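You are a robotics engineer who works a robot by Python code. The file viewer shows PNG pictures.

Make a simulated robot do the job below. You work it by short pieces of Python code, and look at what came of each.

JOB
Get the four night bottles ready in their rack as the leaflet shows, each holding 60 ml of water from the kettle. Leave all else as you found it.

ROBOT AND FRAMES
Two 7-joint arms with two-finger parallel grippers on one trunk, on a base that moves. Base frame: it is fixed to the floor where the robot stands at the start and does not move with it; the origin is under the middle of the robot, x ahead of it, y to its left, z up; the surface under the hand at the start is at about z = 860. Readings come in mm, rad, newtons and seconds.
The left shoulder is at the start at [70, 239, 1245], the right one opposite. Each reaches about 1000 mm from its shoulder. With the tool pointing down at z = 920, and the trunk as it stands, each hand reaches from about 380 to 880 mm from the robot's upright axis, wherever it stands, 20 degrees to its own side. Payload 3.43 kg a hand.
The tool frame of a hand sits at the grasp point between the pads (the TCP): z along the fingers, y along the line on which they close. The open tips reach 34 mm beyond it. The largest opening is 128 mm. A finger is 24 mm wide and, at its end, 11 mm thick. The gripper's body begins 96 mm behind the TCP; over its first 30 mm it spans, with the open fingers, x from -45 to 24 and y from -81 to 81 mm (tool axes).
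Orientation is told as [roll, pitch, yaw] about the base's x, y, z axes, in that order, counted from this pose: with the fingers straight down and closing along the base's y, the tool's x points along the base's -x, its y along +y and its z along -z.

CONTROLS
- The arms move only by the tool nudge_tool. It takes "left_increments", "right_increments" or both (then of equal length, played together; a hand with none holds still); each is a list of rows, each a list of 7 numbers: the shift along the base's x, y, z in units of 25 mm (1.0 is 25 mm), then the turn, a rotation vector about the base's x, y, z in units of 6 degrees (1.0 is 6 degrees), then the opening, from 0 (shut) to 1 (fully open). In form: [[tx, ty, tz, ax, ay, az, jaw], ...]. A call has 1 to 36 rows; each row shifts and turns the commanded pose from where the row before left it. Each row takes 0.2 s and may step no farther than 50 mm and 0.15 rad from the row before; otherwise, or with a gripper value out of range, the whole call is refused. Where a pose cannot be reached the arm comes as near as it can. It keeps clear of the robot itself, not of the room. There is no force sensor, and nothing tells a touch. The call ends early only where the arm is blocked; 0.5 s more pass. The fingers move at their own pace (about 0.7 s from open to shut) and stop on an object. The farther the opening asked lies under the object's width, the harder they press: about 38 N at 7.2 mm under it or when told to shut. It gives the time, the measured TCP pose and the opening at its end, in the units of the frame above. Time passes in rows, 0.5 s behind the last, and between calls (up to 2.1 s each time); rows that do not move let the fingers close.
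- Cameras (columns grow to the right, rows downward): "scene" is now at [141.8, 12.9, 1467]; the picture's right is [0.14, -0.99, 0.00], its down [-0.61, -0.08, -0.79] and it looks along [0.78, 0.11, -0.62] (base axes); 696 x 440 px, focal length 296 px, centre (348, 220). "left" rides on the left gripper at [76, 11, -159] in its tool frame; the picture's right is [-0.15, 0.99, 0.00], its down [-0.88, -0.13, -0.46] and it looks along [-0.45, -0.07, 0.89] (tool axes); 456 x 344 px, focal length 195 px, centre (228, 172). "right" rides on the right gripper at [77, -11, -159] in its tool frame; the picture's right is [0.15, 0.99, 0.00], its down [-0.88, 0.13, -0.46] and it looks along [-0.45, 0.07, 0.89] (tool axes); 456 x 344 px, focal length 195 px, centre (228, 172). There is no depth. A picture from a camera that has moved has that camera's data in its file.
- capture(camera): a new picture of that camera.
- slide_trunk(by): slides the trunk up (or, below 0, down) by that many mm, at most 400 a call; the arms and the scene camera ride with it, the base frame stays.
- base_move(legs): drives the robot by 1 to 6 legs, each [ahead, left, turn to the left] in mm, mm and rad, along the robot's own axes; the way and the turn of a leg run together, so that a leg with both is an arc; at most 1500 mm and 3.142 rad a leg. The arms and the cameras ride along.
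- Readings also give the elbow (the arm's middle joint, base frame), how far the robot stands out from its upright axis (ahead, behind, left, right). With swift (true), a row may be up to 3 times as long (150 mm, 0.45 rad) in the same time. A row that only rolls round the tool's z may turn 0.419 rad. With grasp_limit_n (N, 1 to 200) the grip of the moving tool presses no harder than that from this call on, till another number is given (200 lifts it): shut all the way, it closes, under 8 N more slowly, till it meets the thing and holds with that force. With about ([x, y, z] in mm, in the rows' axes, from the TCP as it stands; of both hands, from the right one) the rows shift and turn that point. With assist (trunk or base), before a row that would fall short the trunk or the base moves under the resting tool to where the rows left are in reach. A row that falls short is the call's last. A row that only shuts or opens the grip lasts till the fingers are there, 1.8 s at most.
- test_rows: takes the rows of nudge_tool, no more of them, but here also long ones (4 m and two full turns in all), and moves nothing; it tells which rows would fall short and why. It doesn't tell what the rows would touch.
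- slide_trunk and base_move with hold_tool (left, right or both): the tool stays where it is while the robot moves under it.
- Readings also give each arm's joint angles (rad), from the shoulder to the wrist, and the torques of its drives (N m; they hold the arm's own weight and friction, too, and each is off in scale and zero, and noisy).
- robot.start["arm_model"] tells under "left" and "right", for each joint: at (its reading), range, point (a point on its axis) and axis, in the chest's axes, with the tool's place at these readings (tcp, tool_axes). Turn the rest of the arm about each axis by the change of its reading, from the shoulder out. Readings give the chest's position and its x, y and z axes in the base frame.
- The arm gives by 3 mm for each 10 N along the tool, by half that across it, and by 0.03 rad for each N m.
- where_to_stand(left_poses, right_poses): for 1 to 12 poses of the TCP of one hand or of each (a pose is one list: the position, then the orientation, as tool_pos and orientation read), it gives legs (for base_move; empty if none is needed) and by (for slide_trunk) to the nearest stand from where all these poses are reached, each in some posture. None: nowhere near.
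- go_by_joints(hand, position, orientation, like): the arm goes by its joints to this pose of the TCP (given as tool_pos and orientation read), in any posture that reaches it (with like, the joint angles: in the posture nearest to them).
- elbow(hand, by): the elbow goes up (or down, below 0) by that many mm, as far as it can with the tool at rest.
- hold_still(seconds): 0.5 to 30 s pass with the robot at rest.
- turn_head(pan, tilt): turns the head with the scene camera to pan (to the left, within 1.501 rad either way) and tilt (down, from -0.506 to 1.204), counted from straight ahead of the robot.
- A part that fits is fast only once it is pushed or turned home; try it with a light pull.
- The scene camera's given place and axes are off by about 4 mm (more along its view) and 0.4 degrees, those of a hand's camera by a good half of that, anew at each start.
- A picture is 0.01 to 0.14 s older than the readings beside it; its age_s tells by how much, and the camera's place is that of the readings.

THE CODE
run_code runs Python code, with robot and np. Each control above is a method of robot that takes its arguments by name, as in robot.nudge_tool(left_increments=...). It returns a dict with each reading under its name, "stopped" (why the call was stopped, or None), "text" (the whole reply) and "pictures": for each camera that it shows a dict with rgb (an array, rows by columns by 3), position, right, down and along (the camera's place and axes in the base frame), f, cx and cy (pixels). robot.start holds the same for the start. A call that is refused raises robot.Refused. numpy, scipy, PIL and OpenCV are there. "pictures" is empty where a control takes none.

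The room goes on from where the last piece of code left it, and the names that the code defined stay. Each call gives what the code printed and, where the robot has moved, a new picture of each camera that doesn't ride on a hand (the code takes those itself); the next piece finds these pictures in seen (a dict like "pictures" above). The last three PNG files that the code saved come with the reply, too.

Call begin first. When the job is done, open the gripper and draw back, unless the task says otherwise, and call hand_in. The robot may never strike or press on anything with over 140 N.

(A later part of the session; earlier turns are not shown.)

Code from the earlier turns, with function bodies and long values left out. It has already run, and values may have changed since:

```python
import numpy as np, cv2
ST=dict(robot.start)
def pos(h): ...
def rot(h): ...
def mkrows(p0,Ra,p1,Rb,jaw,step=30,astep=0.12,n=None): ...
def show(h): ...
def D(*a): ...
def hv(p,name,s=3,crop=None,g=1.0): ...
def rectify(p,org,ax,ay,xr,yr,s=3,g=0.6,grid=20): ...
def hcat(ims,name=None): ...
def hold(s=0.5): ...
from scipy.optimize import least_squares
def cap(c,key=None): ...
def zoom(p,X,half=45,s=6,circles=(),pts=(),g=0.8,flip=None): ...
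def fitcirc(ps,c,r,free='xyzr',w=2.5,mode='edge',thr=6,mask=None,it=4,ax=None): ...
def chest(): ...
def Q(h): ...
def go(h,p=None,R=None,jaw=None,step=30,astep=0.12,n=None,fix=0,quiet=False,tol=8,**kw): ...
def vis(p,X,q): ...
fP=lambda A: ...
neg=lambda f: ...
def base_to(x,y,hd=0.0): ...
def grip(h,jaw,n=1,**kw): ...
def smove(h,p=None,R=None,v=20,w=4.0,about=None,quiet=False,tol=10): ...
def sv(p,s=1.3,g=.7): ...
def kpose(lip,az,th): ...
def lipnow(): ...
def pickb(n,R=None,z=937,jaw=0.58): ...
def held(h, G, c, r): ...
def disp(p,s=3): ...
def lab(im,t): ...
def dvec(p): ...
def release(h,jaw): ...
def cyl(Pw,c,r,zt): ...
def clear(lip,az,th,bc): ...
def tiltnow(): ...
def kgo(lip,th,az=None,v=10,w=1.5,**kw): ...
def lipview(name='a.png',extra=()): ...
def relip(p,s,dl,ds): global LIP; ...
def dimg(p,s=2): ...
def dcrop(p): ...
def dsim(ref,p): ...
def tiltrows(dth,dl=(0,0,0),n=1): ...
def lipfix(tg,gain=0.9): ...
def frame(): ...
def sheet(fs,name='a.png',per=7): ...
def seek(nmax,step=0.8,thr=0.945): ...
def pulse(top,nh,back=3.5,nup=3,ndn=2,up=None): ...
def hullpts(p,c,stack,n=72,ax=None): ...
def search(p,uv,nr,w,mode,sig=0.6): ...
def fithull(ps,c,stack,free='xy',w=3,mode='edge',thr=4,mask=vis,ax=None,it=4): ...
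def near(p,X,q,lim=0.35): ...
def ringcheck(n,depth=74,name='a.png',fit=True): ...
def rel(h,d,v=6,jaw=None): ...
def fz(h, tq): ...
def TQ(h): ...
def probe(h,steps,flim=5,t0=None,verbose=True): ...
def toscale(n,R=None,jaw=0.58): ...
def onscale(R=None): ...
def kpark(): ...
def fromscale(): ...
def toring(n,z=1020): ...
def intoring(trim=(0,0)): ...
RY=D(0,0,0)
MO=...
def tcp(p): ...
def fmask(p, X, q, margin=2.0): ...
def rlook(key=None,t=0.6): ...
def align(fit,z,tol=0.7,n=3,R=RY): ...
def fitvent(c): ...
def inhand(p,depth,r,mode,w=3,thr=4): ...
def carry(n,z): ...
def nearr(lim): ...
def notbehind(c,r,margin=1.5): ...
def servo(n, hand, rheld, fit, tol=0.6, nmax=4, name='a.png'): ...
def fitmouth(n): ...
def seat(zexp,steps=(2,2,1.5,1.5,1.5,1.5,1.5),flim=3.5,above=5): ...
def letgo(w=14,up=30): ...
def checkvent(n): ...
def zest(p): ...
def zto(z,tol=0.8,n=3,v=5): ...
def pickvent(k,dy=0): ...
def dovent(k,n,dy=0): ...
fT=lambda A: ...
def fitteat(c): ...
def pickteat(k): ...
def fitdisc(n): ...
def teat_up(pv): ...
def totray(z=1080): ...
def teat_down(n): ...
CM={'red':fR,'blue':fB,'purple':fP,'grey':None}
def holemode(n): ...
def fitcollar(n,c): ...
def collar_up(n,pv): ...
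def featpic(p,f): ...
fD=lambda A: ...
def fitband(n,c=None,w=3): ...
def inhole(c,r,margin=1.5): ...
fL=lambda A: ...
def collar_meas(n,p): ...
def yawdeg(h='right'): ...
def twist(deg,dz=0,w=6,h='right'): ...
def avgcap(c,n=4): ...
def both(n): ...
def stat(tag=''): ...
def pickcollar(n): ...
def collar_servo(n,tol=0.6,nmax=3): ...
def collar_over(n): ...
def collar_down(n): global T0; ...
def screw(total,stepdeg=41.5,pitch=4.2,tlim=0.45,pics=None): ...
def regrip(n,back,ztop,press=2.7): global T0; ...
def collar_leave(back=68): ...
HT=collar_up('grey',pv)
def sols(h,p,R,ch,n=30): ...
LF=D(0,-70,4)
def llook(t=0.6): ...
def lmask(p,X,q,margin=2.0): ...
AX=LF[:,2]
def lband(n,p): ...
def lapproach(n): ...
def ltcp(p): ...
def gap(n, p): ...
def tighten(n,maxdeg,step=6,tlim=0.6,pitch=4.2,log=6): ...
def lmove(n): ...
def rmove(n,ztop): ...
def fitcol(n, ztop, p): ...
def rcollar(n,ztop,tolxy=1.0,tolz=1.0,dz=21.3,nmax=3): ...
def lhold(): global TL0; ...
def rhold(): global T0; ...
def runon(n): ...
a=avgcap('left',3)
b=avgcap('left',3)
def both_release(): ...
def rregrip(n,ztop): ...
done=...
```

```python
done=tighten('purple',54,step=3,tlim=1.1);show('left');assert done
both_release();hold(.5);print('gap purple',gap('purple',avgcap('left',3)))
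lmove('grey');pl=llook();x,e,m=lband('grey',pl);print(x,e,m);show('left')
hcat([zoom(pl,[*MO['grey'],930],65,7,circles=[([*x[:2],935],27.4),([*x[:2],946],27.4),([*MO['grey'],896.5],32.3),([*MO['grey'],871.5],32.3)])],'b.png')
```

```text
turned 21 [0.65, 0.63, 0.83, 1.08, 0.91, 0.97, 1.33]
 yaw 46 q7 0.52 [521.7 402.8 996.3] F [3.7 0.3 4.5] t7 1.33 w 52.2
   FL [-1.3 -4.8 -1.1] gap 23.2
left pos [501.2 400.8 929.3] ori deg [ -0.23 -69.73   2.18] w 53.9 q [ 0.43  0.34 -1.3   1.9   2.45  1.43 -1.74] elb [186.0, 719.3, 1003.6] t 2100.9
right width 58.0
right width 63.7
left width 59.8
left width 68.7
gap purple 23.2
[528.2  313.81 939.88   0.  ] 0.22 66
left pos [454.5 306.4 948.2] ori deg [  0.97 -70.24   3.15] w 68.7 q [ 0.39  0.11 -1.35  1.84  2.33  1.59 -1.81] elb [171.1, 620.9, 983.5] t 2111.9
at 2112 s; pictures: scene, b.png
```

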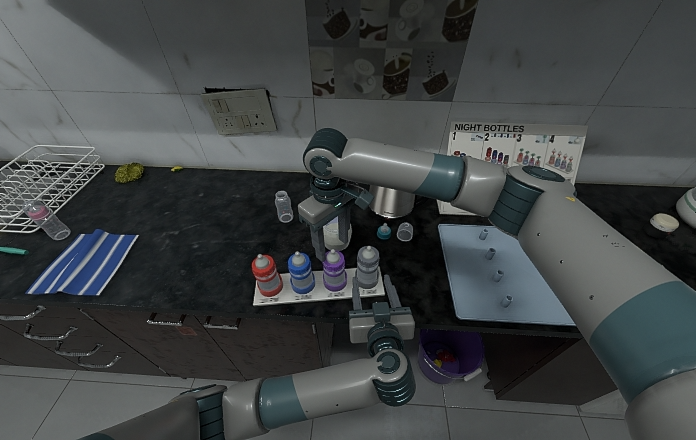

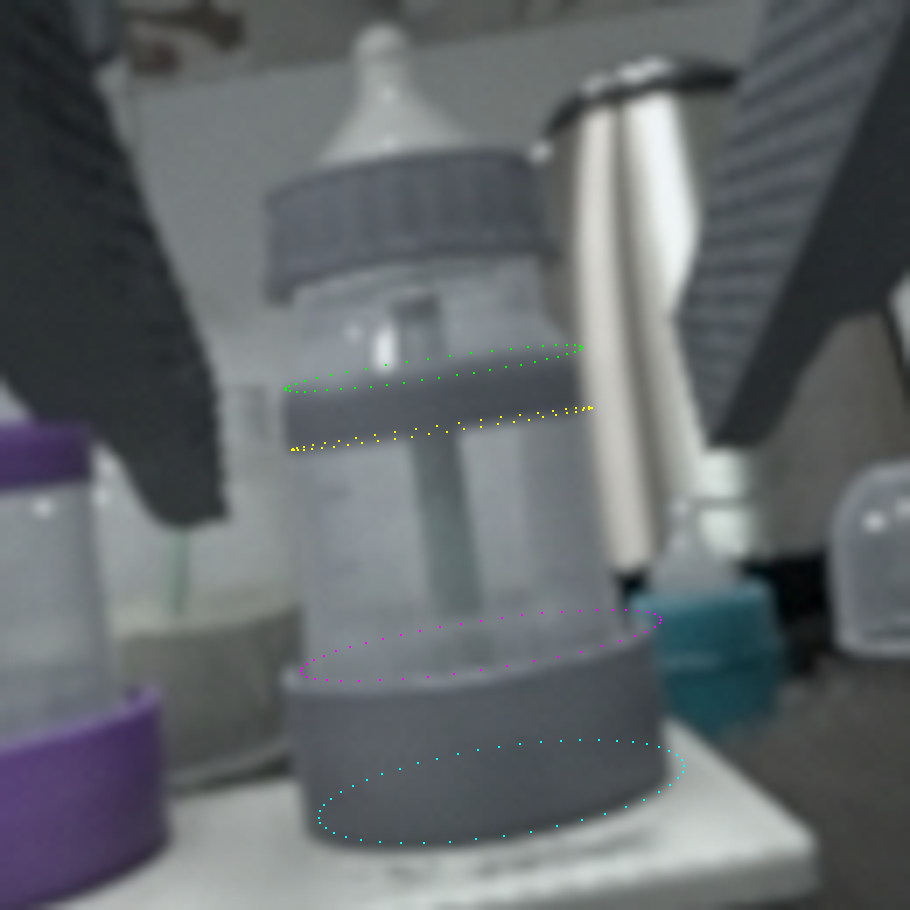

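```python
p=lapproach('grey');print('gap',gap('grey',avgcap('left',3)));show('left')
rmove('grey',981.5);hv(cap('left'),'b.png',4,crop=(100,90,380,330),g=.8)
```

```text
band [528.2 313.8 940.    0. ] 0.25 67 tcp [453.2 308.4 947.5]
  collar [528.2 314.  967.2   0. ] 0.28 28 ring [528.2 313.7 882.9   0. ] 0.26 68 grip pt [528.9 312.4 923.4]
  collar [528.2 315.2 970.9   0. ] 0.15 30 ring [528.2 315.  883.    0. ] 0.23 67 grip pt [527.4 314.1 923.4]
gap 27.6
left pos [512.4 312.1 930.4] ori deg [ -0.4  -70.07   4.41] w 68.7 q [ 0.45  0.11 -1.3   1.7   2.4   1.48 -1.75] elb [196.6, 622.2, 993.8] t 2117.6
      outer [527.3 313. ] 0.11 38 hole [525.8 312.7] 0.31 42
   collar off [-1.8  1.4 -0.1]
      outer [527.8 314.6] 0.12 39 hole [526.  314.1] 0.25 44
   collar off [-0.2  0.7  0.3]
      outer [529.2 312.4] 0.16 36 hole [530.2 312.8] 0.24 45
   collar off [ 2.2  1.3 -0.9]
      outer [529.1 313.9] 0.15 35 hole [530.  314.3] 0.2 45
   collar off [ 0.9  0.5 -0.3]
right pos [ 529.1  313.7 1003.6] ori deg [  -0.06    0.   -141.18] w 63.7 q [ 1.34  0.37 -1.61  1.64  1.35 -1.46 -2.54] elb [399.5, 4.6, 1287.7] t 2132.0
at 2132 s; pictures: scene, a.png, b.png
```

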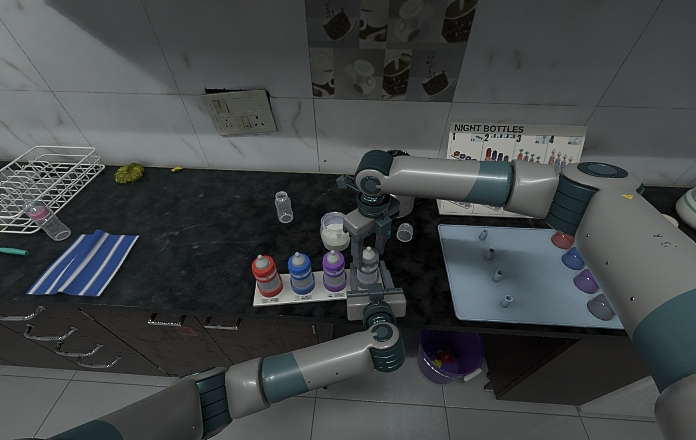

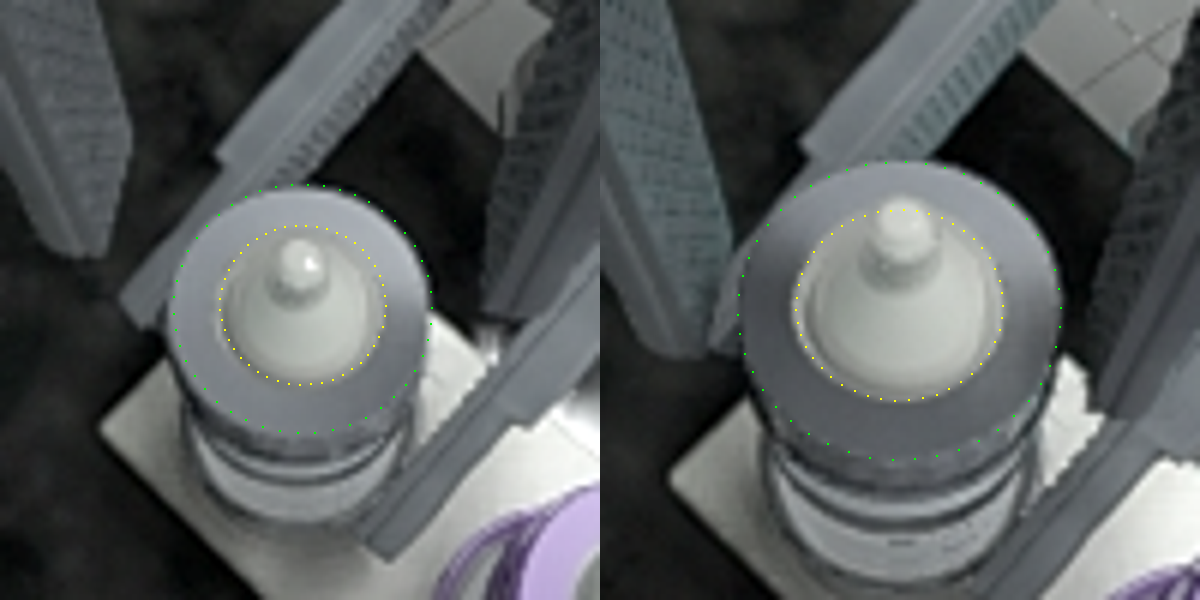

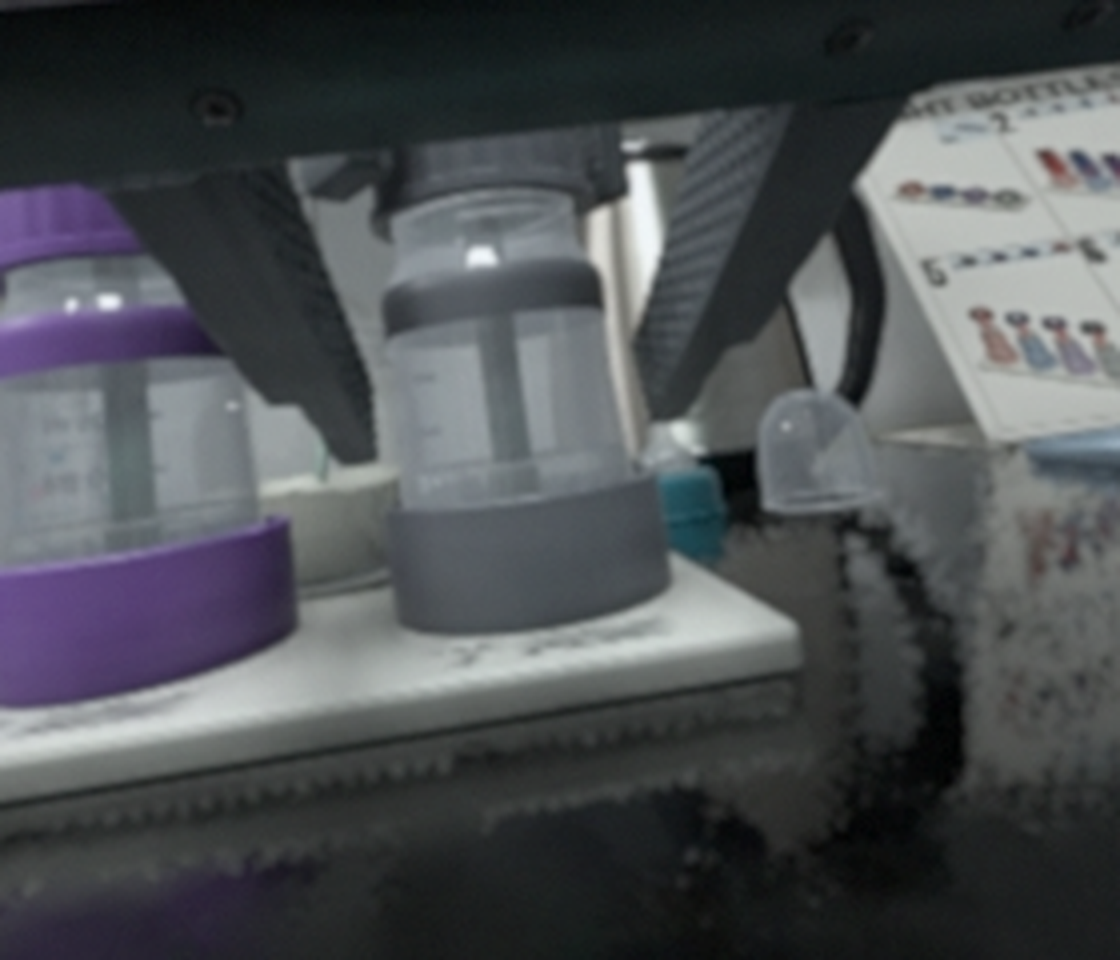

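```python
rel('left',[0,1.3,0]);lhold();rhold();done=runon('grey');print(done)
if not done:
    rregrip('grey',978);done=runon('grey');print(done)
if done:
    done=tighten('grey',54,step=3,tlim=1.1);show('left');print(done)
```

```text
left width 61.0
left width 54.3
FL [-0.1  0.5 -0.1]
right width 58.1
right width 52.5
gripped yaw -141 q7 -2.54 [ 529.6  313.2 1002.3] F [-1.3  0.2  5.7] t7 0.11 w 52.5
turned 54 [0.19, 0.3, 0.25, 0.23, 0.21, 0.21, 0.25, 0.07, 0.23]
 yaw 165 q7 -1.61 [ 528.9  316.5 1002.2] F [-1.6  2.4  6.9] t7 0.23 w 52.5
   FL [ 1.8 -2.4 -0.7] gap 26.8
turned 54 [0.21, 0.16, 0.18, 0.17, 0.21, 0.21, 0.14, 0.16, 0.11]
 yaw 111 q7 -0.69 [ 529.1  316.  1001.5] F [0.4 5.8 5.4] t7 0.11 w 52.5
   FL [ 0.5 -3.8 -0.2] gap 26.3
turned 54 [0.25, 0.22, 0.27, 0.17, 0.23, 0.16, 0.26, 0.26, 0.23]
 yaw 57 q7 0.23 [ 529.8  314.7 1001.5] F [3.7 4.9 6. ] t7 0.23 w 52.5
   FL [-1.  -4.5 -0.3] gap 24.9
turned 54 [0.22, 0.23, 0.23, 0.2, 0.17, 0.2, 0.18, 0.28, 0.18]
 yaw 3 q7 1.13 [ 530.5  312.  1000.7] F [4.4 4.1 8.1] t7 0.18 w 52.5
   FL [-1.4 -4.7 -1. ] gap 24.6
turned 54 [0.25, 0.24, 0.22, 0.26, 0.17, 0.27, 0.1, 0.21, 0.16]
 yaw -51 q7 2.04 [530.3 313.6 999.6] F [4.  1.1 7.2] t7 0.16 w 52.5
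   FL [-2.7 -2.3 -0.4] gap 24.2
turned 48 [0.16, 0.17, 0.21, 0.24, 0.29, 0.13, 0.17, 0.06]
 yaw -99 q7 2.86 [ 529.6  313.1 1000. ] F [ 0.5 -1.9 10.1] t7 0.06 w 52.5
   FL [-1.2 -0.1 -2. ] gap 24.2
False
right width 58.5
right width 64.6
      outer [529.  314.5] 0.12 39 hole [529.8 314.8] 0.37 44
   collar off [-0.3  1.6  1.8]
      outer [526.7 314.3] 0.14 39 hole [527.7 315.1] 0.26 42
   collar off [-0.3  0.1  0.4]
right width 58.5
right width 51.9
gripped yaw -149 q7 -2.39 [530.4 315.7 999.5] F [ 2.  -0.8  2.5] t7 0.12 w 51.9
turned 54 [0.18, 0.21, 0.14, 0.27, 0.2, 0.31, 0.29, 0.15, 0.11]
 yaw 157 q7 -1.46 [530.4 315.9 998.5] F [-0.1  0.5  4.7] t7 0.11 w 51.9
   FL [-0.2 -0.4 -1.1] gap 23.6
turned 54 [0.18, 0.15, 0.16, 0.23, 0.12, 0.27, 0.19, 0.12, 0.25]
 yaw 103 q7 -0.53 [529.  315.5 998.3] F [1.5 1.1 6.3] t7 0.25 w 51.9
   FL [-1.5 -0.9 -0.9] gap 22.9
turned 36 [0.25, 0.24, 0.18, 0.23, 0.4, 0.62]
 yaw 68 q7 0.07 [529.6 315.6 997.1] F [ 0.2 -0.   6.8] t7 0.62 w 51.9
   FL [-1.  -1.1 -1.6] gap 22.4
True
turned 24 [0.67, 0.75, 0.91, 0.71, 0.7, 0.96, 1.03, 1.25]
 yaw 45 q7 0.45 [529.2 314.7 996.8] F [1.1 1.2 4. ] t7 1.25 w 51.9
   FL [-0.6 -4.  -2.3] gap 22.3
left pos [511.6 313.3 930.5] ori deg [  0.   -69.84   2.06] w 53.6 q [ 0.46  0.13 -1.3   1.72  2.42  1.45 -1.76] elb [200.0, 629.5, 997.3] t 2213.5
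True
at 2214 s; pictures: scene, a.png
```

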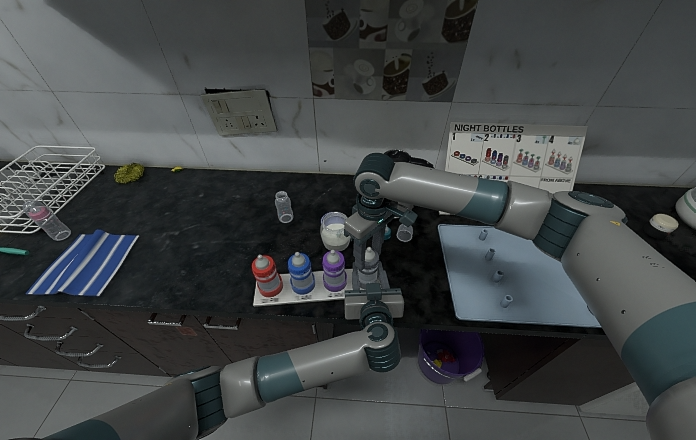

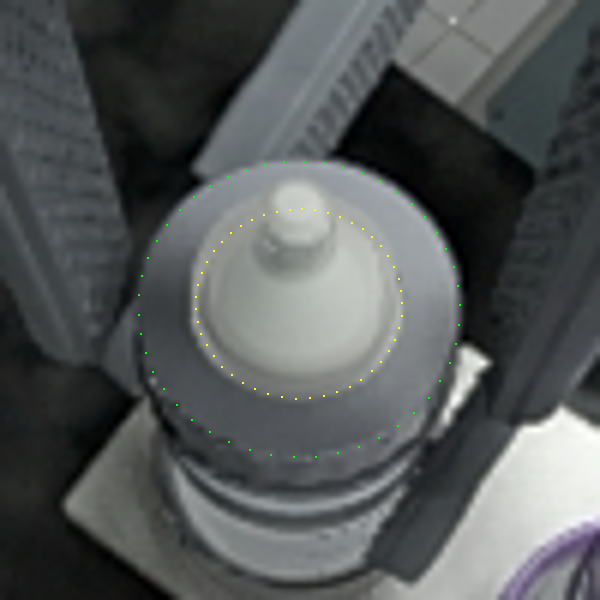

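```python
both_release();hold(.5);print('gap grey',gap('grey',avgcap('left',3)))
smove('left',pos('left')-AX*65,LF,v=8,quiet=True)
smove('left',[385,530,965],LF,v=20)
smove('right',[*pos('right')[:2],1110],D(0,0,yawdeg()),v=15,quiet=True);smove('right',[480,200,1110],RY,v=20)
pl=llook();hv(pl,'a.png',4,crop=(60,90,456,300),g=.8)
base_to(-22,290);show('left');show('right');print(chest()[0])
```

```text
right width 57.7
right width 63.7
left width 59.6
left width 68.6
gap grey 22.2
left pos [385.2 531.5 964.3] ori deg [ -0.29 -69.96   4.07] w 68.6 q [ 0.25  0.67 -1.33  2.32  2.32  1.55 -1.72] elb [101.3, 848.3, 1032.3] t 2226.5
right pos [ 480.7  199.  1113.4] ori deg [ 0.17 -0.34  0.11] w 63.7 q [ 1.29  0.65 -1.27  1.97  1.41 -1.77  1.26] elb [345.5, -107.6, 1286.9] t 2233.1
base [-28.2, 290.0, -0.002] None 
left pos [430.2 453.6 965. ] ori deg [ -0.8  -70.07   4.98] w 68.6 q [ 0.25  0.67 -1.33  2.31  2.32  1.54 -1.71] elb [139.4, 766.4, 1033.7] t 2235.7
right pos [ 527.8  123.5 1113.2] ori deg [0.11 0.06 0.34] w 63.7 q [ 1.29  0.65 -1.27  1.97  1.42 -1.77  1.26] elb [398.6, -182.7, 1290.4] t 2235.7
[ -19.9  290.4 1376.7]
at 2236 s; pictures: scene, a.png
```

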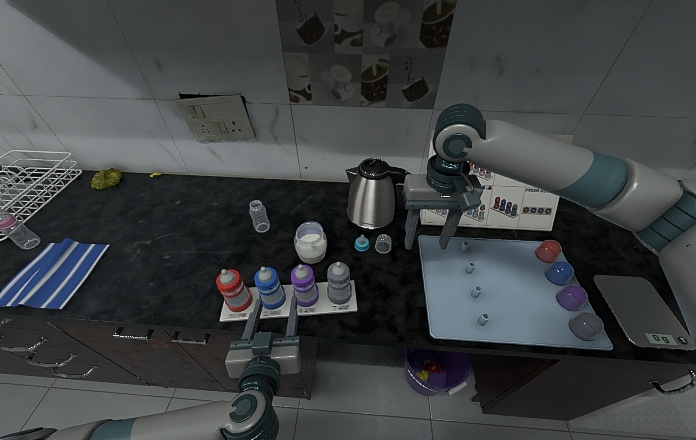

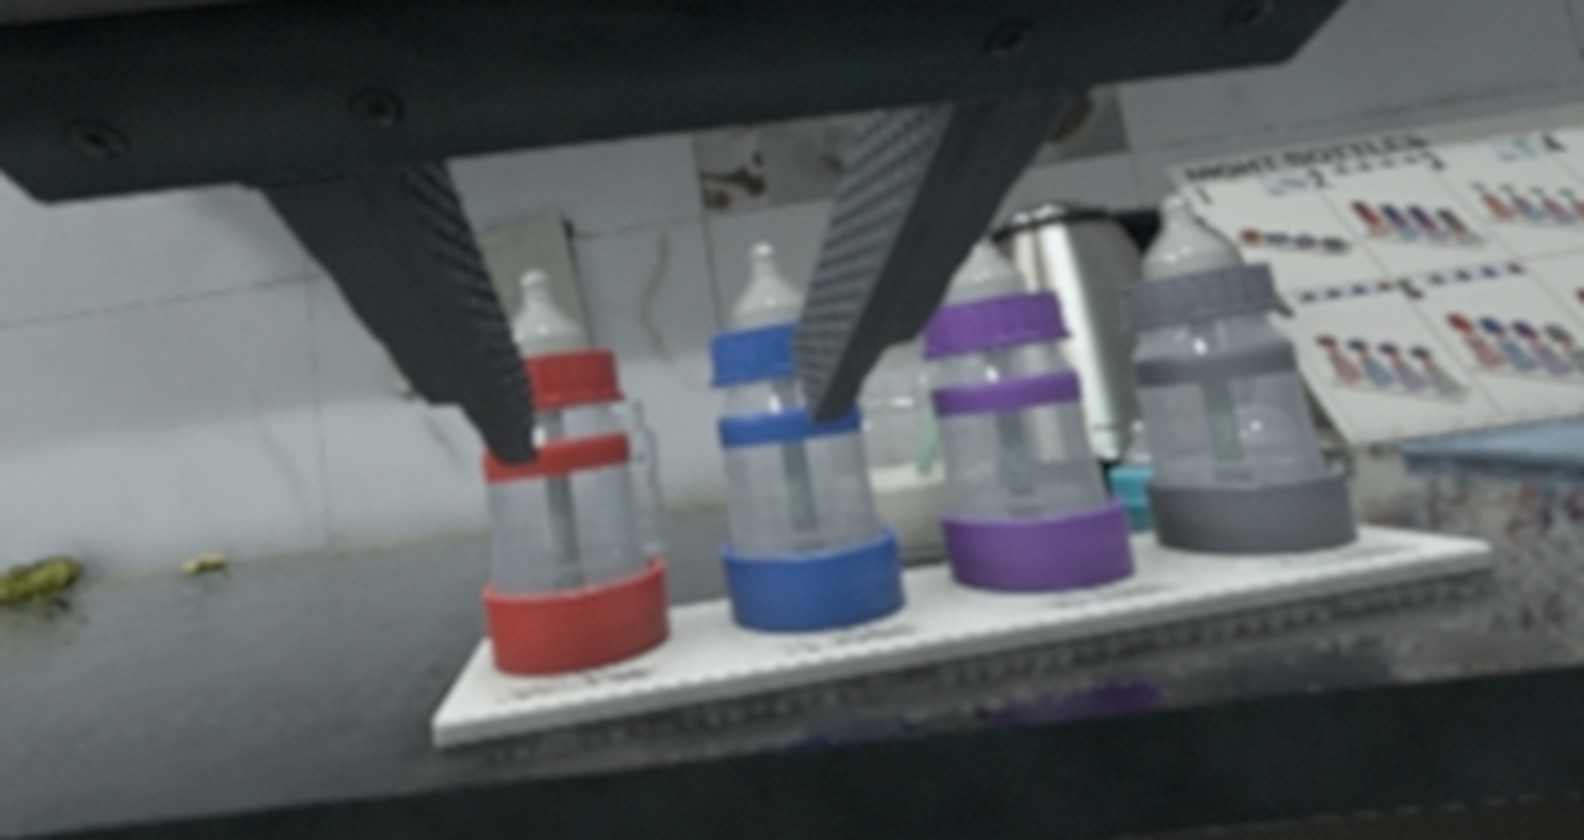

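```python
CA={'red':np.array([667,-309.]),'blue':np.array([590,-304.]),'purple':np.array([513,-298.]),'grey':np.array([436,-293.])}
go('right',[560,-200,1080],RY,jaw=0.6,quiet=True)
go('right',[560,-190,965],RY,step=15);pa=rlook('ca1')
go('right',[590,-304,1000],RY,step=15);pb=rlook('ca2')
hv(pa,'a.png',4,crop=(200,100,456,344),g=.8);hv(pb,'b.png',4,crop=(110,100,366,344),g=.8)
```

```text
right pos [ 556.8 -191.1  963.1] ori deg [ 0.11  0.   -0.11] w 76.8 q [ 1.03  1.09 -1.27  1.58  1.32 -1.39  0.48] elb [244.7, -315.9, 1266.1] t 2241.3
right pos [ 591.4 -304.1  998.5] ori deg [ 0.23 -0.11 -0.11] w 76.8 q [ 1.12  1.09 -1.24  1.25  1.4  -1.43  0.13] elb [255.1, -318.4, 1288.0] t 2244.3
at 2245 s; pictures: scene, a.png, b.png
```

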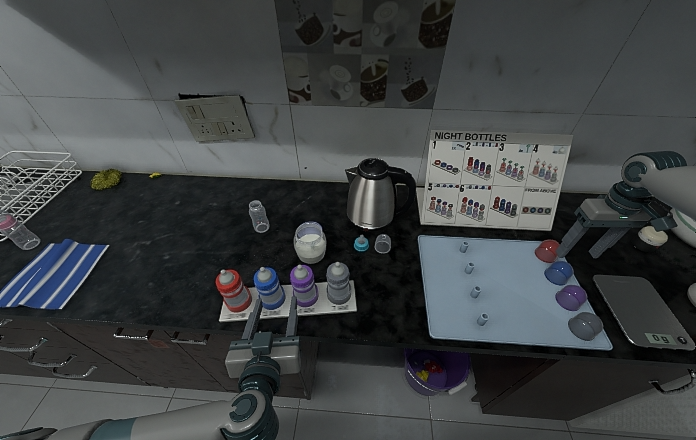

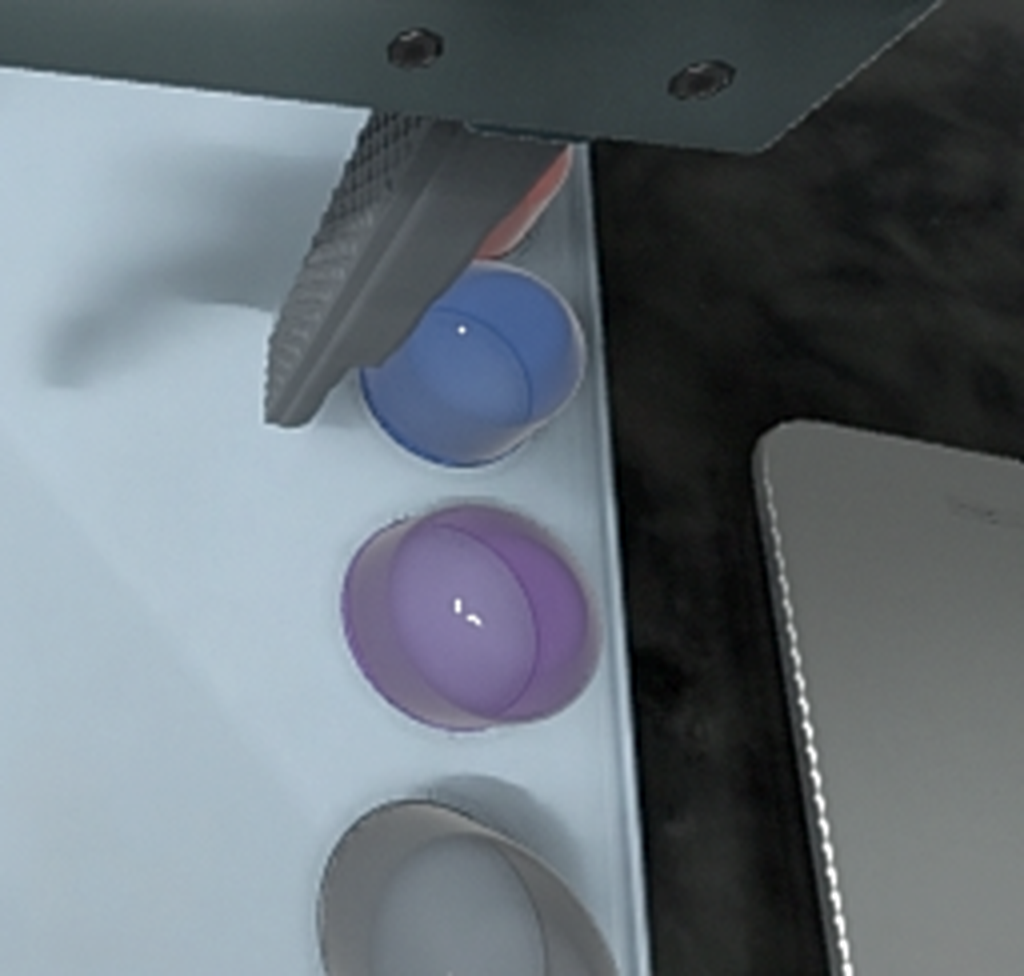

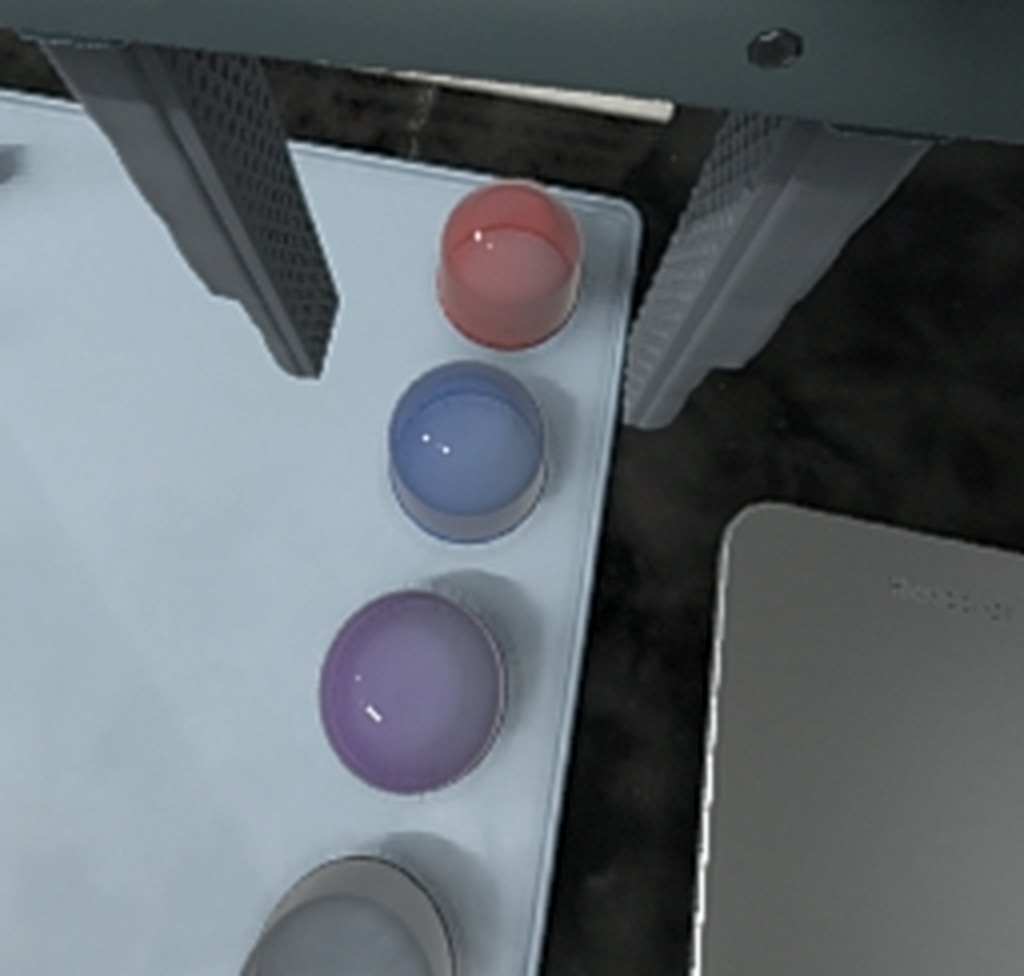

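```python
def prof(r0,r1,h1,H):
    t=np.linspace(0,np.pi/2,10)
    return [(0,r0)]+[(h1+(H-h1)*np.sin(a),max(0.1,r1*np.cos(a))) for a in t]
x,e,m=fitcirc([pb],[*CA['purple'],863],28.8,'xyr',w=4,mode=fP,thr=4);print('purple base',x,e,m)
items=[(pb,'purple'),(pb,'red'),(pb,'blue'),(pa,'purple'),(pa,'blue')]
cs=[np.r_[CA[n],863] for p,n in items];sh=np.array([28.8,27.5,28,52.])
for it in range(5):
    E=[]
    for (p,n),c in zip(items,cs):
        uv,nr,X=hullpts(p,c,prof(*sh));q,g=search(p,uv,nr,5 if it<2 else 2,'edge' if it>1 else CM[n]);E.append((q,nr,(g>4)&fmask(p,X,q+[0,-1000])&vis(p,X,q)))
    def f(y):
        return np.concatenate([np.sum((hullpts(p,[y[4+2*i],y[5+2*i],863],prof(*y[:4]))[0]-q)*nr,1)[m] for i,((p,n),(q,nr,m)) in enumerate(zip(items,E))])
    s_=least_squares(f,np.r_[sh,np.concatenate([c[:2] for c in cs])],loss='cauchy',f_scale=0.35);sh=s_.x[:4];cs=[np.r_[s_.x[4+2*i:6+2*i],863] for i in range(len(items))]
    print(sh.round(1),[c[:2].round(1) for c in cs],np.median(np.abs(s_.fun)).round(2),len(s_.fun))
ims=[]
for (p,n),c in zip(items,cs):
    ims.append(zoom(p,c+[0,0,20],38,5,pts=list(hullpts(p,c,prof(*sh),n=24)[0]),circles=[(c,sh[0])]))
hcat(ims,'a.png')
rectify(pb,[0,0,863],[0,-1,0],[1,0,0],(240,400),(450,740),s=3).save('b.png')
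```

```text
purple base [ 512.94 -293.96  863.     29.88] 0.11389096202850399 46
[29.7 26.2 35.1 45.3] [array([ 513.1, -296.4]), array([ 667.9, -306.7]), array([ 589.3, -302.3]), array([ 512.9, -297.4]), array([ 590.4, -302.5])] 0.13 239
[30.  26.3 34.6 44.9] [array([ 513.2, -296.3]), array([ 668.3, -306.6]), array([ 589.5, -302.1]), array([ 513.1, -297.8]), array([ 590.6, -302.6])] 0.14 236
[29.7 26.4 36.3 48.5] [array([ 512.9, -296. ]), array([ 667.5, -306.6]), array([ 590.3, -301.4]), array([ 513. , -297.6]), array([ 590.1, -303.4])] 0.13 304
[29.7 26.4 36.2 49.1] [array([ 513., -296.]), array([ 667.6, -306.7]), array([ 590.3, -301.4]), array([ 513. , -297.6]), array([ 590.1, -303.5])] 0.12 304
[29.7 26.4 36.2 48.8] [array([ 512.9, -296. ]), array([ 667.5, -306.7]), array([ 590.3, -301.4]), array([ 513. , -297.6]), array([ 590.1, -303.5])] 0.13 303
at 2245 s; pictures: a.png, b.png
```

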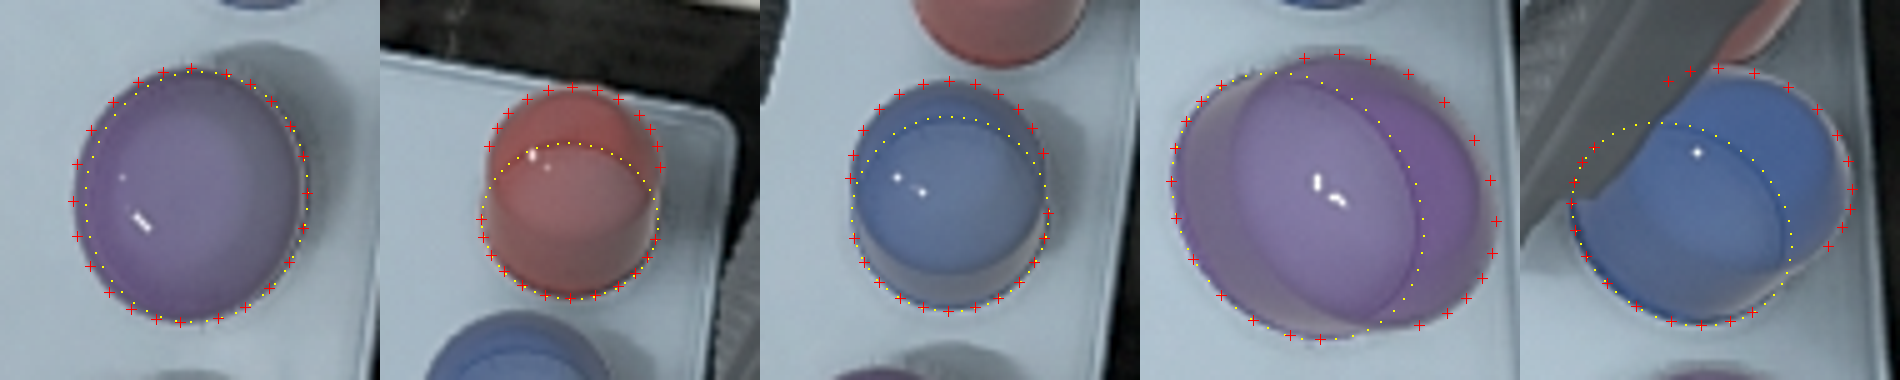

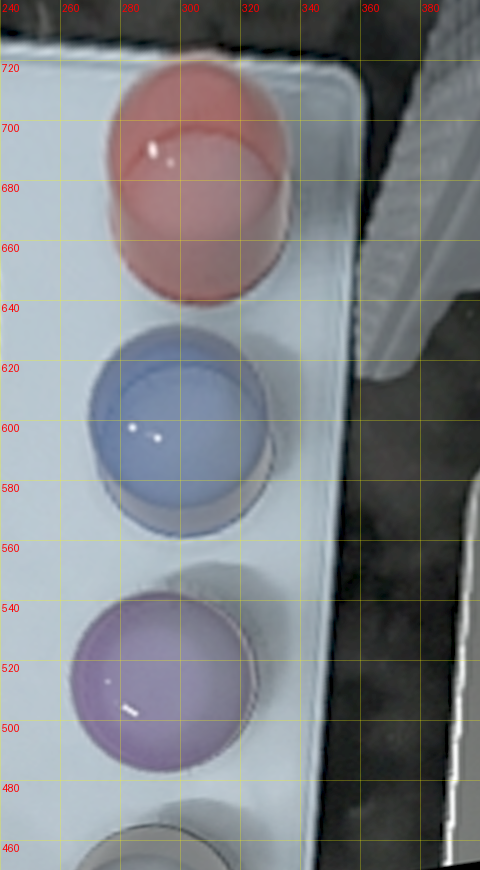

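```python
SH=prof(29.7,26.4,36.2,48.8)
CA={'red':np.array([667.5,-306.7]),'blue':np.array([590.2,-301.6]),'purple':np.array([513,-296.3]),'grey':np.array([436,-291.])}
def fitcap(n,c):
    def f(p):
        x,e,m=fithull([p],[c[0],c[1],863],SH,'xy',w=4,mode=CM[n] or fD,mask=fmask)
        x,e,m=fithull([p],x[:3],SH,'xy',w=2,mode='edge',mask=fmask);print('      fit',e,m);assert m>25 and e<0.45;return x
    return f
def capim(p,x): return zoom(p,x[:3]+[0,0,20],55,5,pts=list(hullpts(p,x[:3],SH,n=24)[0]),circles=[(x[:3],29.7)])
def pickcap(n):
    c=CA[n]
    go('right',[c[0],c[1],1000],RY,jaw=71/128,quiet=True);go('right',[c[0],c[1],955],RY,step=10)
    p,x=align(fitcap(n,c),955,tol=1.0);ims=[capim(p,x)]
    zto(912)
    p,x=align(fitcap(n,x),912,tol=0.9,n=3);p=zto(905.5,tol=1.0);p,x=align(fitcap(n,x),905,tol=1.3,n=2);ims.append(capim(p,x))
    t0=TQ('right')
    grip('right',65/128);grip('right',0.0,1,grasp_limit_n=20);hold(0.5);print('F',fz('right',TQ('right')-t0))
    pv=rlook();ims.append(capim(pv,x));hcat(ims,'a.png');print(zest(pv))
    assert 54<ST['right_grip_width']<60,'bad grip'
    return pv
print(robot.test_rows(right_increments=[[float(x) for x in w] for w in mkrows(pos('right'),rot('right'),[*CA['red'],903],RY,0.55)])['text'])
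pv=pickcap('red')
```

```text
every row is in reach
right pos [ 667.2 -305.8  955.7] ori deg [-0.4   0.23 -0.23] w 70.9 q [ 1.15  0.83 -1.22  0.77  1.34 -1.4  -0.08] elb [335.3, -242.1, 1260.0] t 2247.6
      fit 0.14 71
   target [ 667.1 -306.4  863. ] off [ 1.  -0.8] z 955.9
      fit 0.26 72
   target [ 665.9 -307.6  863. ] off [-0.6 -0.1] z 954.7
      fit 0.25 64
   target [ 667.8 -306.5  863. ] off [-0.6  0.3] z 911.8
      fit 0.25 60
   target [ 666.5 -308.   863. ] off [-1.8  0.3] z 905.0
      fit 0.25 59
   target [ 668.4 -306.2  863. ] off [-0.1  1.1] z 905.3
right width 64.9
right width 57.4
F [-0.17  1.15 -0.  ]
905.8290623398427
at 2261 s; pictures: scene, a.png
```

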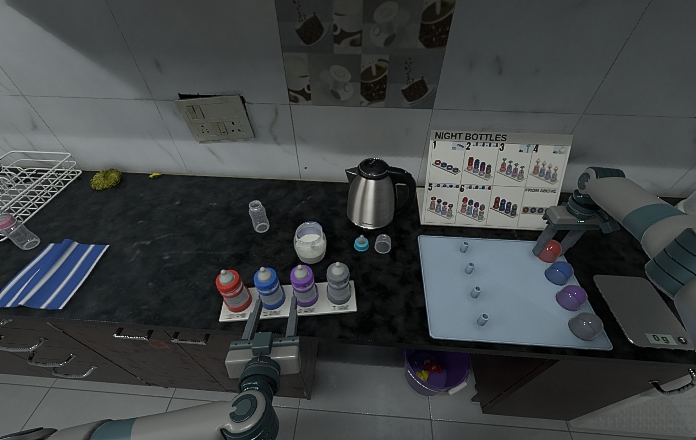

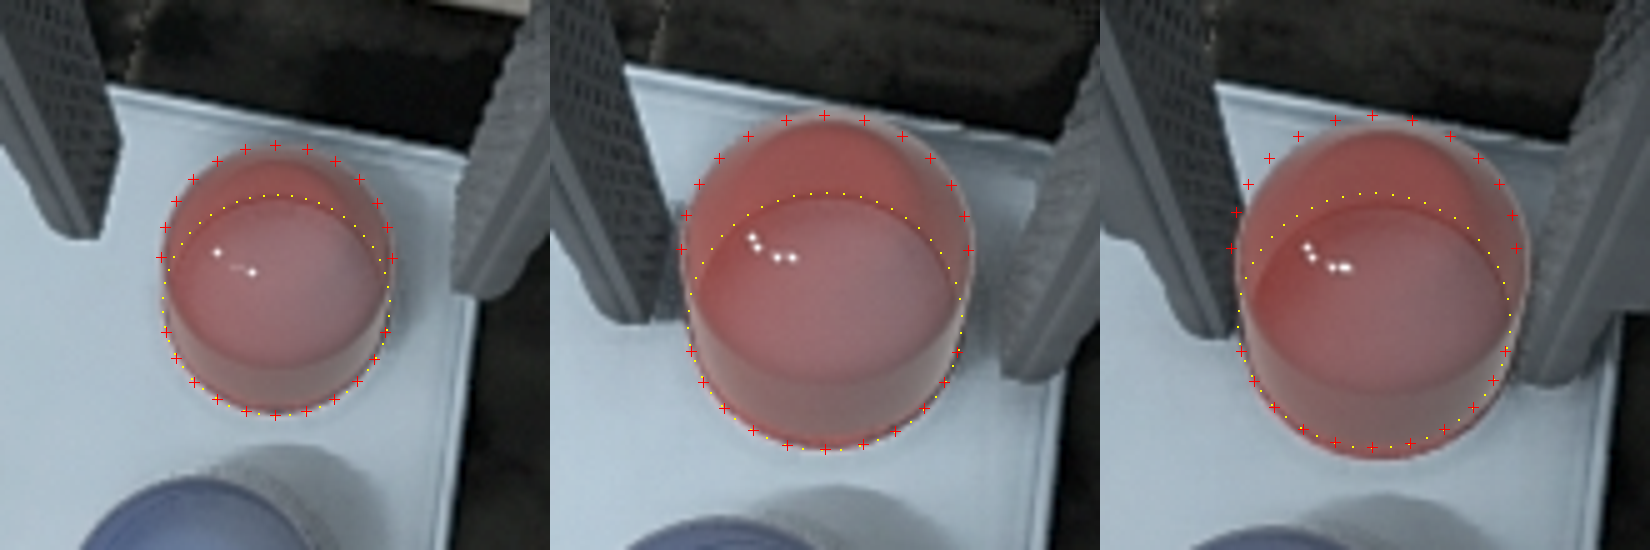

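```python
def cap_inhand(n,p,dep):
    Rt=p['tR'];c=tcp(p)+Rt[:,2]*dep
    x,e,m=fitcirc([p],c,29.7,'xy',w=3,mode='edge',thr=4,mask=nearr(0.3),ax=-Rt[:,2])
    x2,e2,m2=fithull([p],x[:3],SH,'xy',w=2.5,mode='edge',mask=lambda p,X,q:fmask(p,X,q)&((X-x[:3])@-Rt[:,2]>20),ax=-Rt[:,2])
    a=Rt.T@(x[:3]-tcp(p));b=Rt.T@(x2[:3]-tcp(p));print('   in hand: rim',a.round(1),round(e,2),m,'dome',b.round(1),e2,m2);return a
def cap_up(n,pv):
    dep=zest(pv)-863;h1=cap_inhand(n,pv,dep)
    rel('right',[0,0,12],v=3);h2=cap_inhand(n,rlook(),dep)
    smove('right',[pos('right')[0]-30,pos('right')[1]+30,1000],RY,v=15,quiet=True)
    smove('right',[540,-150,1095],RY,v=25,quiet=True);assert ST['right_grip_width']>54
    return np.array([h2[0],0.0,dep])
def lview(n):
    smove('left',[MO[n][0]-88,MO[n][1]-6,965],LF,v=20,quiet=True)
def cap_meas(n):
    p=rlook();c=tcp(p)+p['tR']@HT
    st=[(0,26.6),(4.5,27.6),(18.5,26.3)]
    x,e,m=fithull([p],[*MO[n],957.3],st,'xy',w=4,mode=CM[n] or fD,mask=lambda p,X,q:notbehind(c,29.7,1.0)(p,X,q)&((X[:,:2]-MO[n])@p['tR'][:2,0]>8))
    pl=cap('left')
    xl,el,ml=fithull([pl],[*x[:2],957.3],st,'yz',w=4,mode=CM[n] or 'edge',mask=lambda p,X,q:lmask(p,X,q)&vis(p,X,q))
    xc,ec,mc=fithull([pl],c,SH,'yz',w=4,mode='edge',mask=lambda p,X,q:lmask(p,X,q)&vis(p,X,q)&(X[:,2]<c[2]+1))
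    print('held',c.round(1),'R: collar off',(x[:2]-c[:2]).round(1),e,m,' L: collar',xl[1:3].round(1),el,ml,'cap',xc[1:3].round(1),ec,mc,'dy %.1f'%(xl[1]-xc[1]))
    ims=[zoom(p,[*MO[n],980],55,6,circles=[(c,29.7),(x[:3],26.6)]),zoom(pl,[*MO[n],990],55,6,circles=[(xc[:3],29.7),(xl[:3],26.6)])]
    return x[:2]-c[:2],xl[1]-xc[1],ims
HT=cap_up('red',pv);lview('red');carry('red',1062)
d,dy,ims=cap_meas('red');cap_inhand('red',rlook(),HT[2]);hcat(ims,'a.png');hv(cap('left'),'b.png',5,crop=(140,100,330,290),g=.8)
```

```text
in hand: rim [ 0.2 -0.8 42.8] 0.13 28 dome [-1.9 -1.1 42.8] 0.36 25
   in hand: rim [ 0.2  0.2 42.8] 0.12 28 dome [-1.7 -0.3 42.8] 0.14 35
right pos [ 504.5  578.1 1063.2] ori deg [-0.23 -0.29 -0.23] w 57.4 q [ 1.36 -0.4  -1.5   1.04  1.32 -1.6   1.43] elb [419.6, 247.9, 1302.3] t 2281.2
held [ 504.2  577.2 1020.9] R: collar off [-2.9 -0.6] 0.4 28  L: collar [577.9 958.9] 0.13 49 cap [ 578.3 1023.2] nan 0 dy -0.4
   in hand: rim [-1.5  0.4 42.8] 0.58 26 dome [-2.1 -0.4 42.8] 0.26 36
at 2282 s; pictures: scene, a.png, b.png
```

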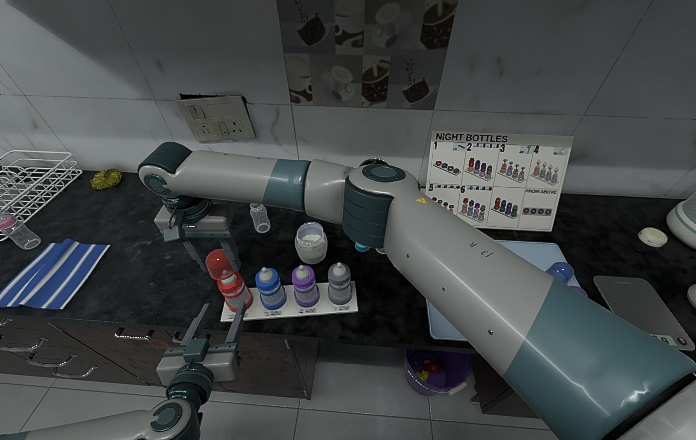

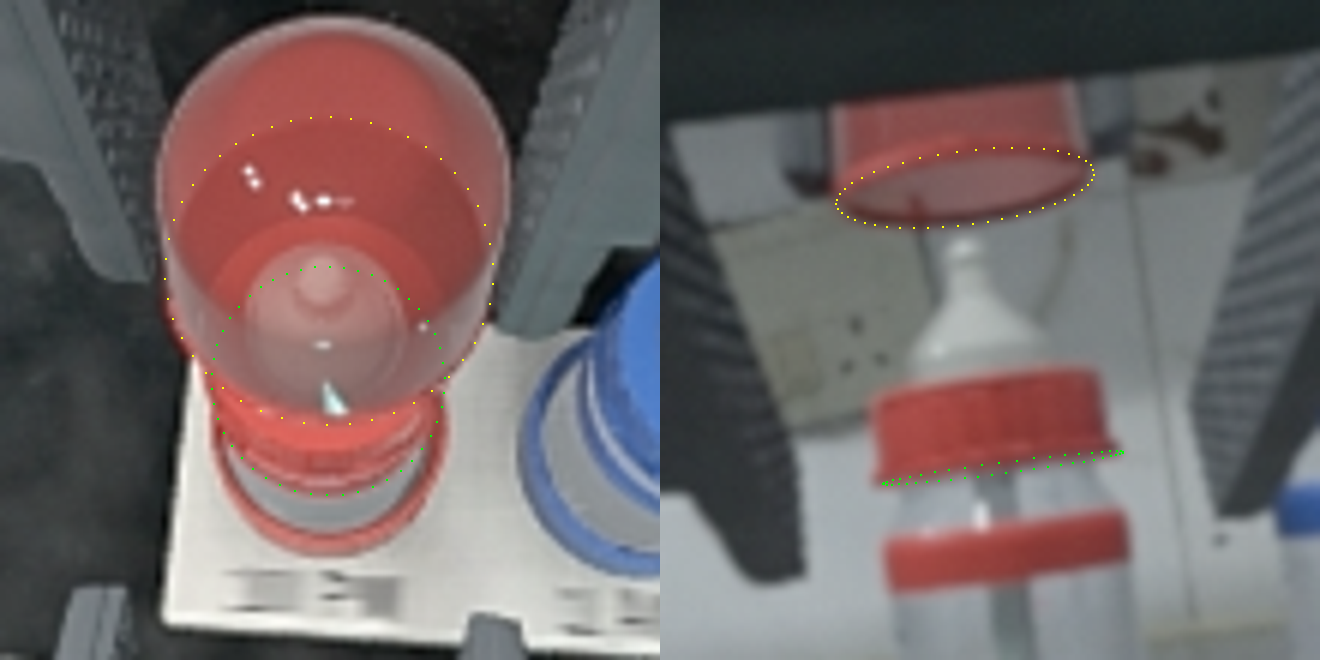

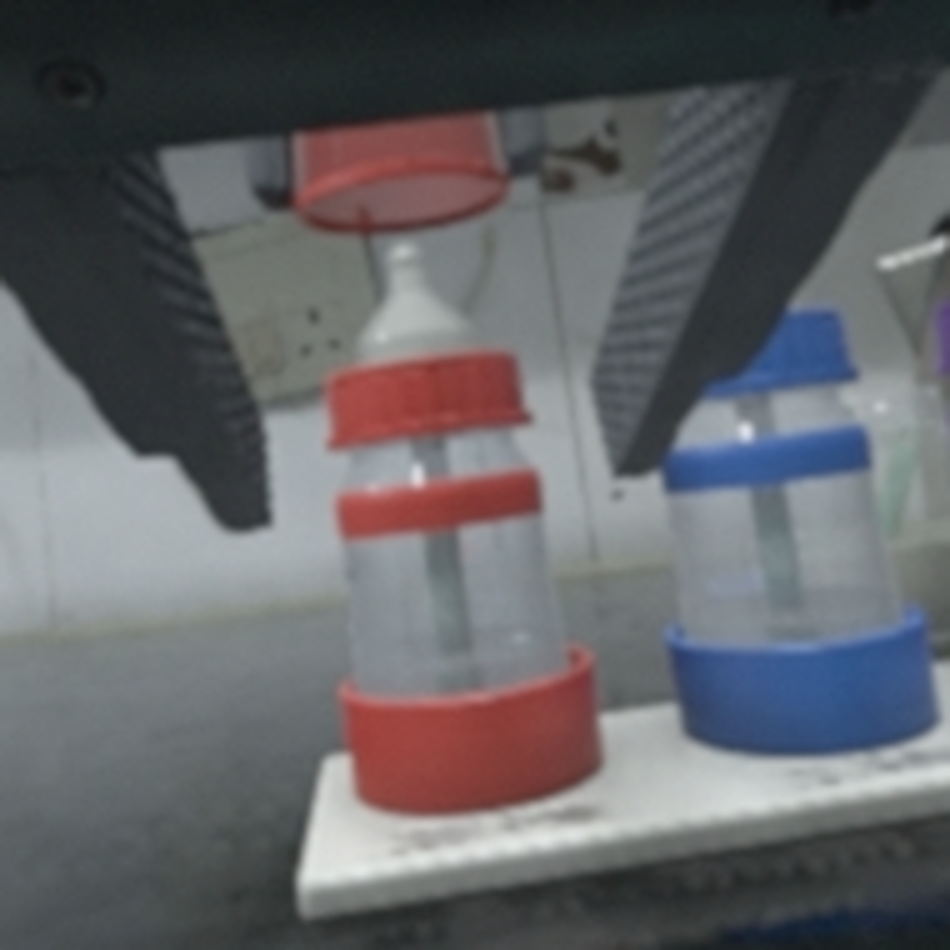

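```python
def cap_meas(n):
    p=rlook();c=tcp(p)+p['tR']@HT
    x,e,m=fitcirc([p],[*MO[n],976.3],16.95,'xy',w=3.5,mode=(neg(CM[n]) if CM[n] else fL),thr=2,mask=lambda p,X,q:~nearr(0.5)(p,X,q))
    xo,eo,mo=fitcirc([p],x[:3],26.4,'xy',w=2.5,mode=CM[n] or 'edge',thr=2,mask=lambda p,X,q:~nearr(-0.4)(p,X,q))
    pl=cap('left');st=[(0,26.6),(3,27.6),(18.5,26.3)]
    xl,el,ml=fithull([pl],[*x[:2],958.5],st,'yz',w=4,mode=CM[n] or 'edge',mask=lambda p,X,q:lmask(p,X,q)&vis(p,X,q))
    xc,ec,mc=fithull([pl],c+[0,0,1],[(0,30.2),(2.5,30.2)],'yz',w=3,mode=CM[n] or fD,mask=lambda p,X,q:lmask(p,X,q))
    print('held',c.round(1),'R: hole off',(x[:2]-c[:2]).round(1),round(e,2),m,'outer',(xo[:2]-c[:2]).round(1),round(eo,2),mo,' L: collar',xl[1:3].round(1),el,ml,'cap',xc[1:3].round(1),ec,mc,'dy %.1f'%(xl[1]-xc[1]))
    ims=[zoom(p,[*MO[n],980],55,6,circles=[(c,29.7),(x[:3],17),(x[:3],26.4)]),zoom(pl,[*MO[n],985],45,7,circles=[(xc[:3],30.2),(xl[:3],26.6)])]
    return x[:2]-c[:2],xl[1]-xc[1],ims
d,dy,ims0=cap_meas('red')
rel('right',[0,0,-32],v=4)
d,dy,ims=cap_meas('red');hcat(ims0,'b.png');hcat(ims,'a.png')
```

```text
held [ 504.2  577.2 1020.9] R: hole off [4.3 1.4] 0.12 45 outer [2.5 0.7] 0.14 27  L: collar [579.3 959.5] 0.25 71 cap [ 578.9 1023.7] 0.26 72 dy 0.4
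held [504.2 578.3 987.3] R: hole off [4.4 1.2] 0.25 40 outer [2.  0.4] 0.12 24  L: collar [579.2 959.3] 0.15 61 cap [577.6 990.8] 0.13 44 dy 1.6
at 2286 s; pictures: scene, b.png, a.png
```

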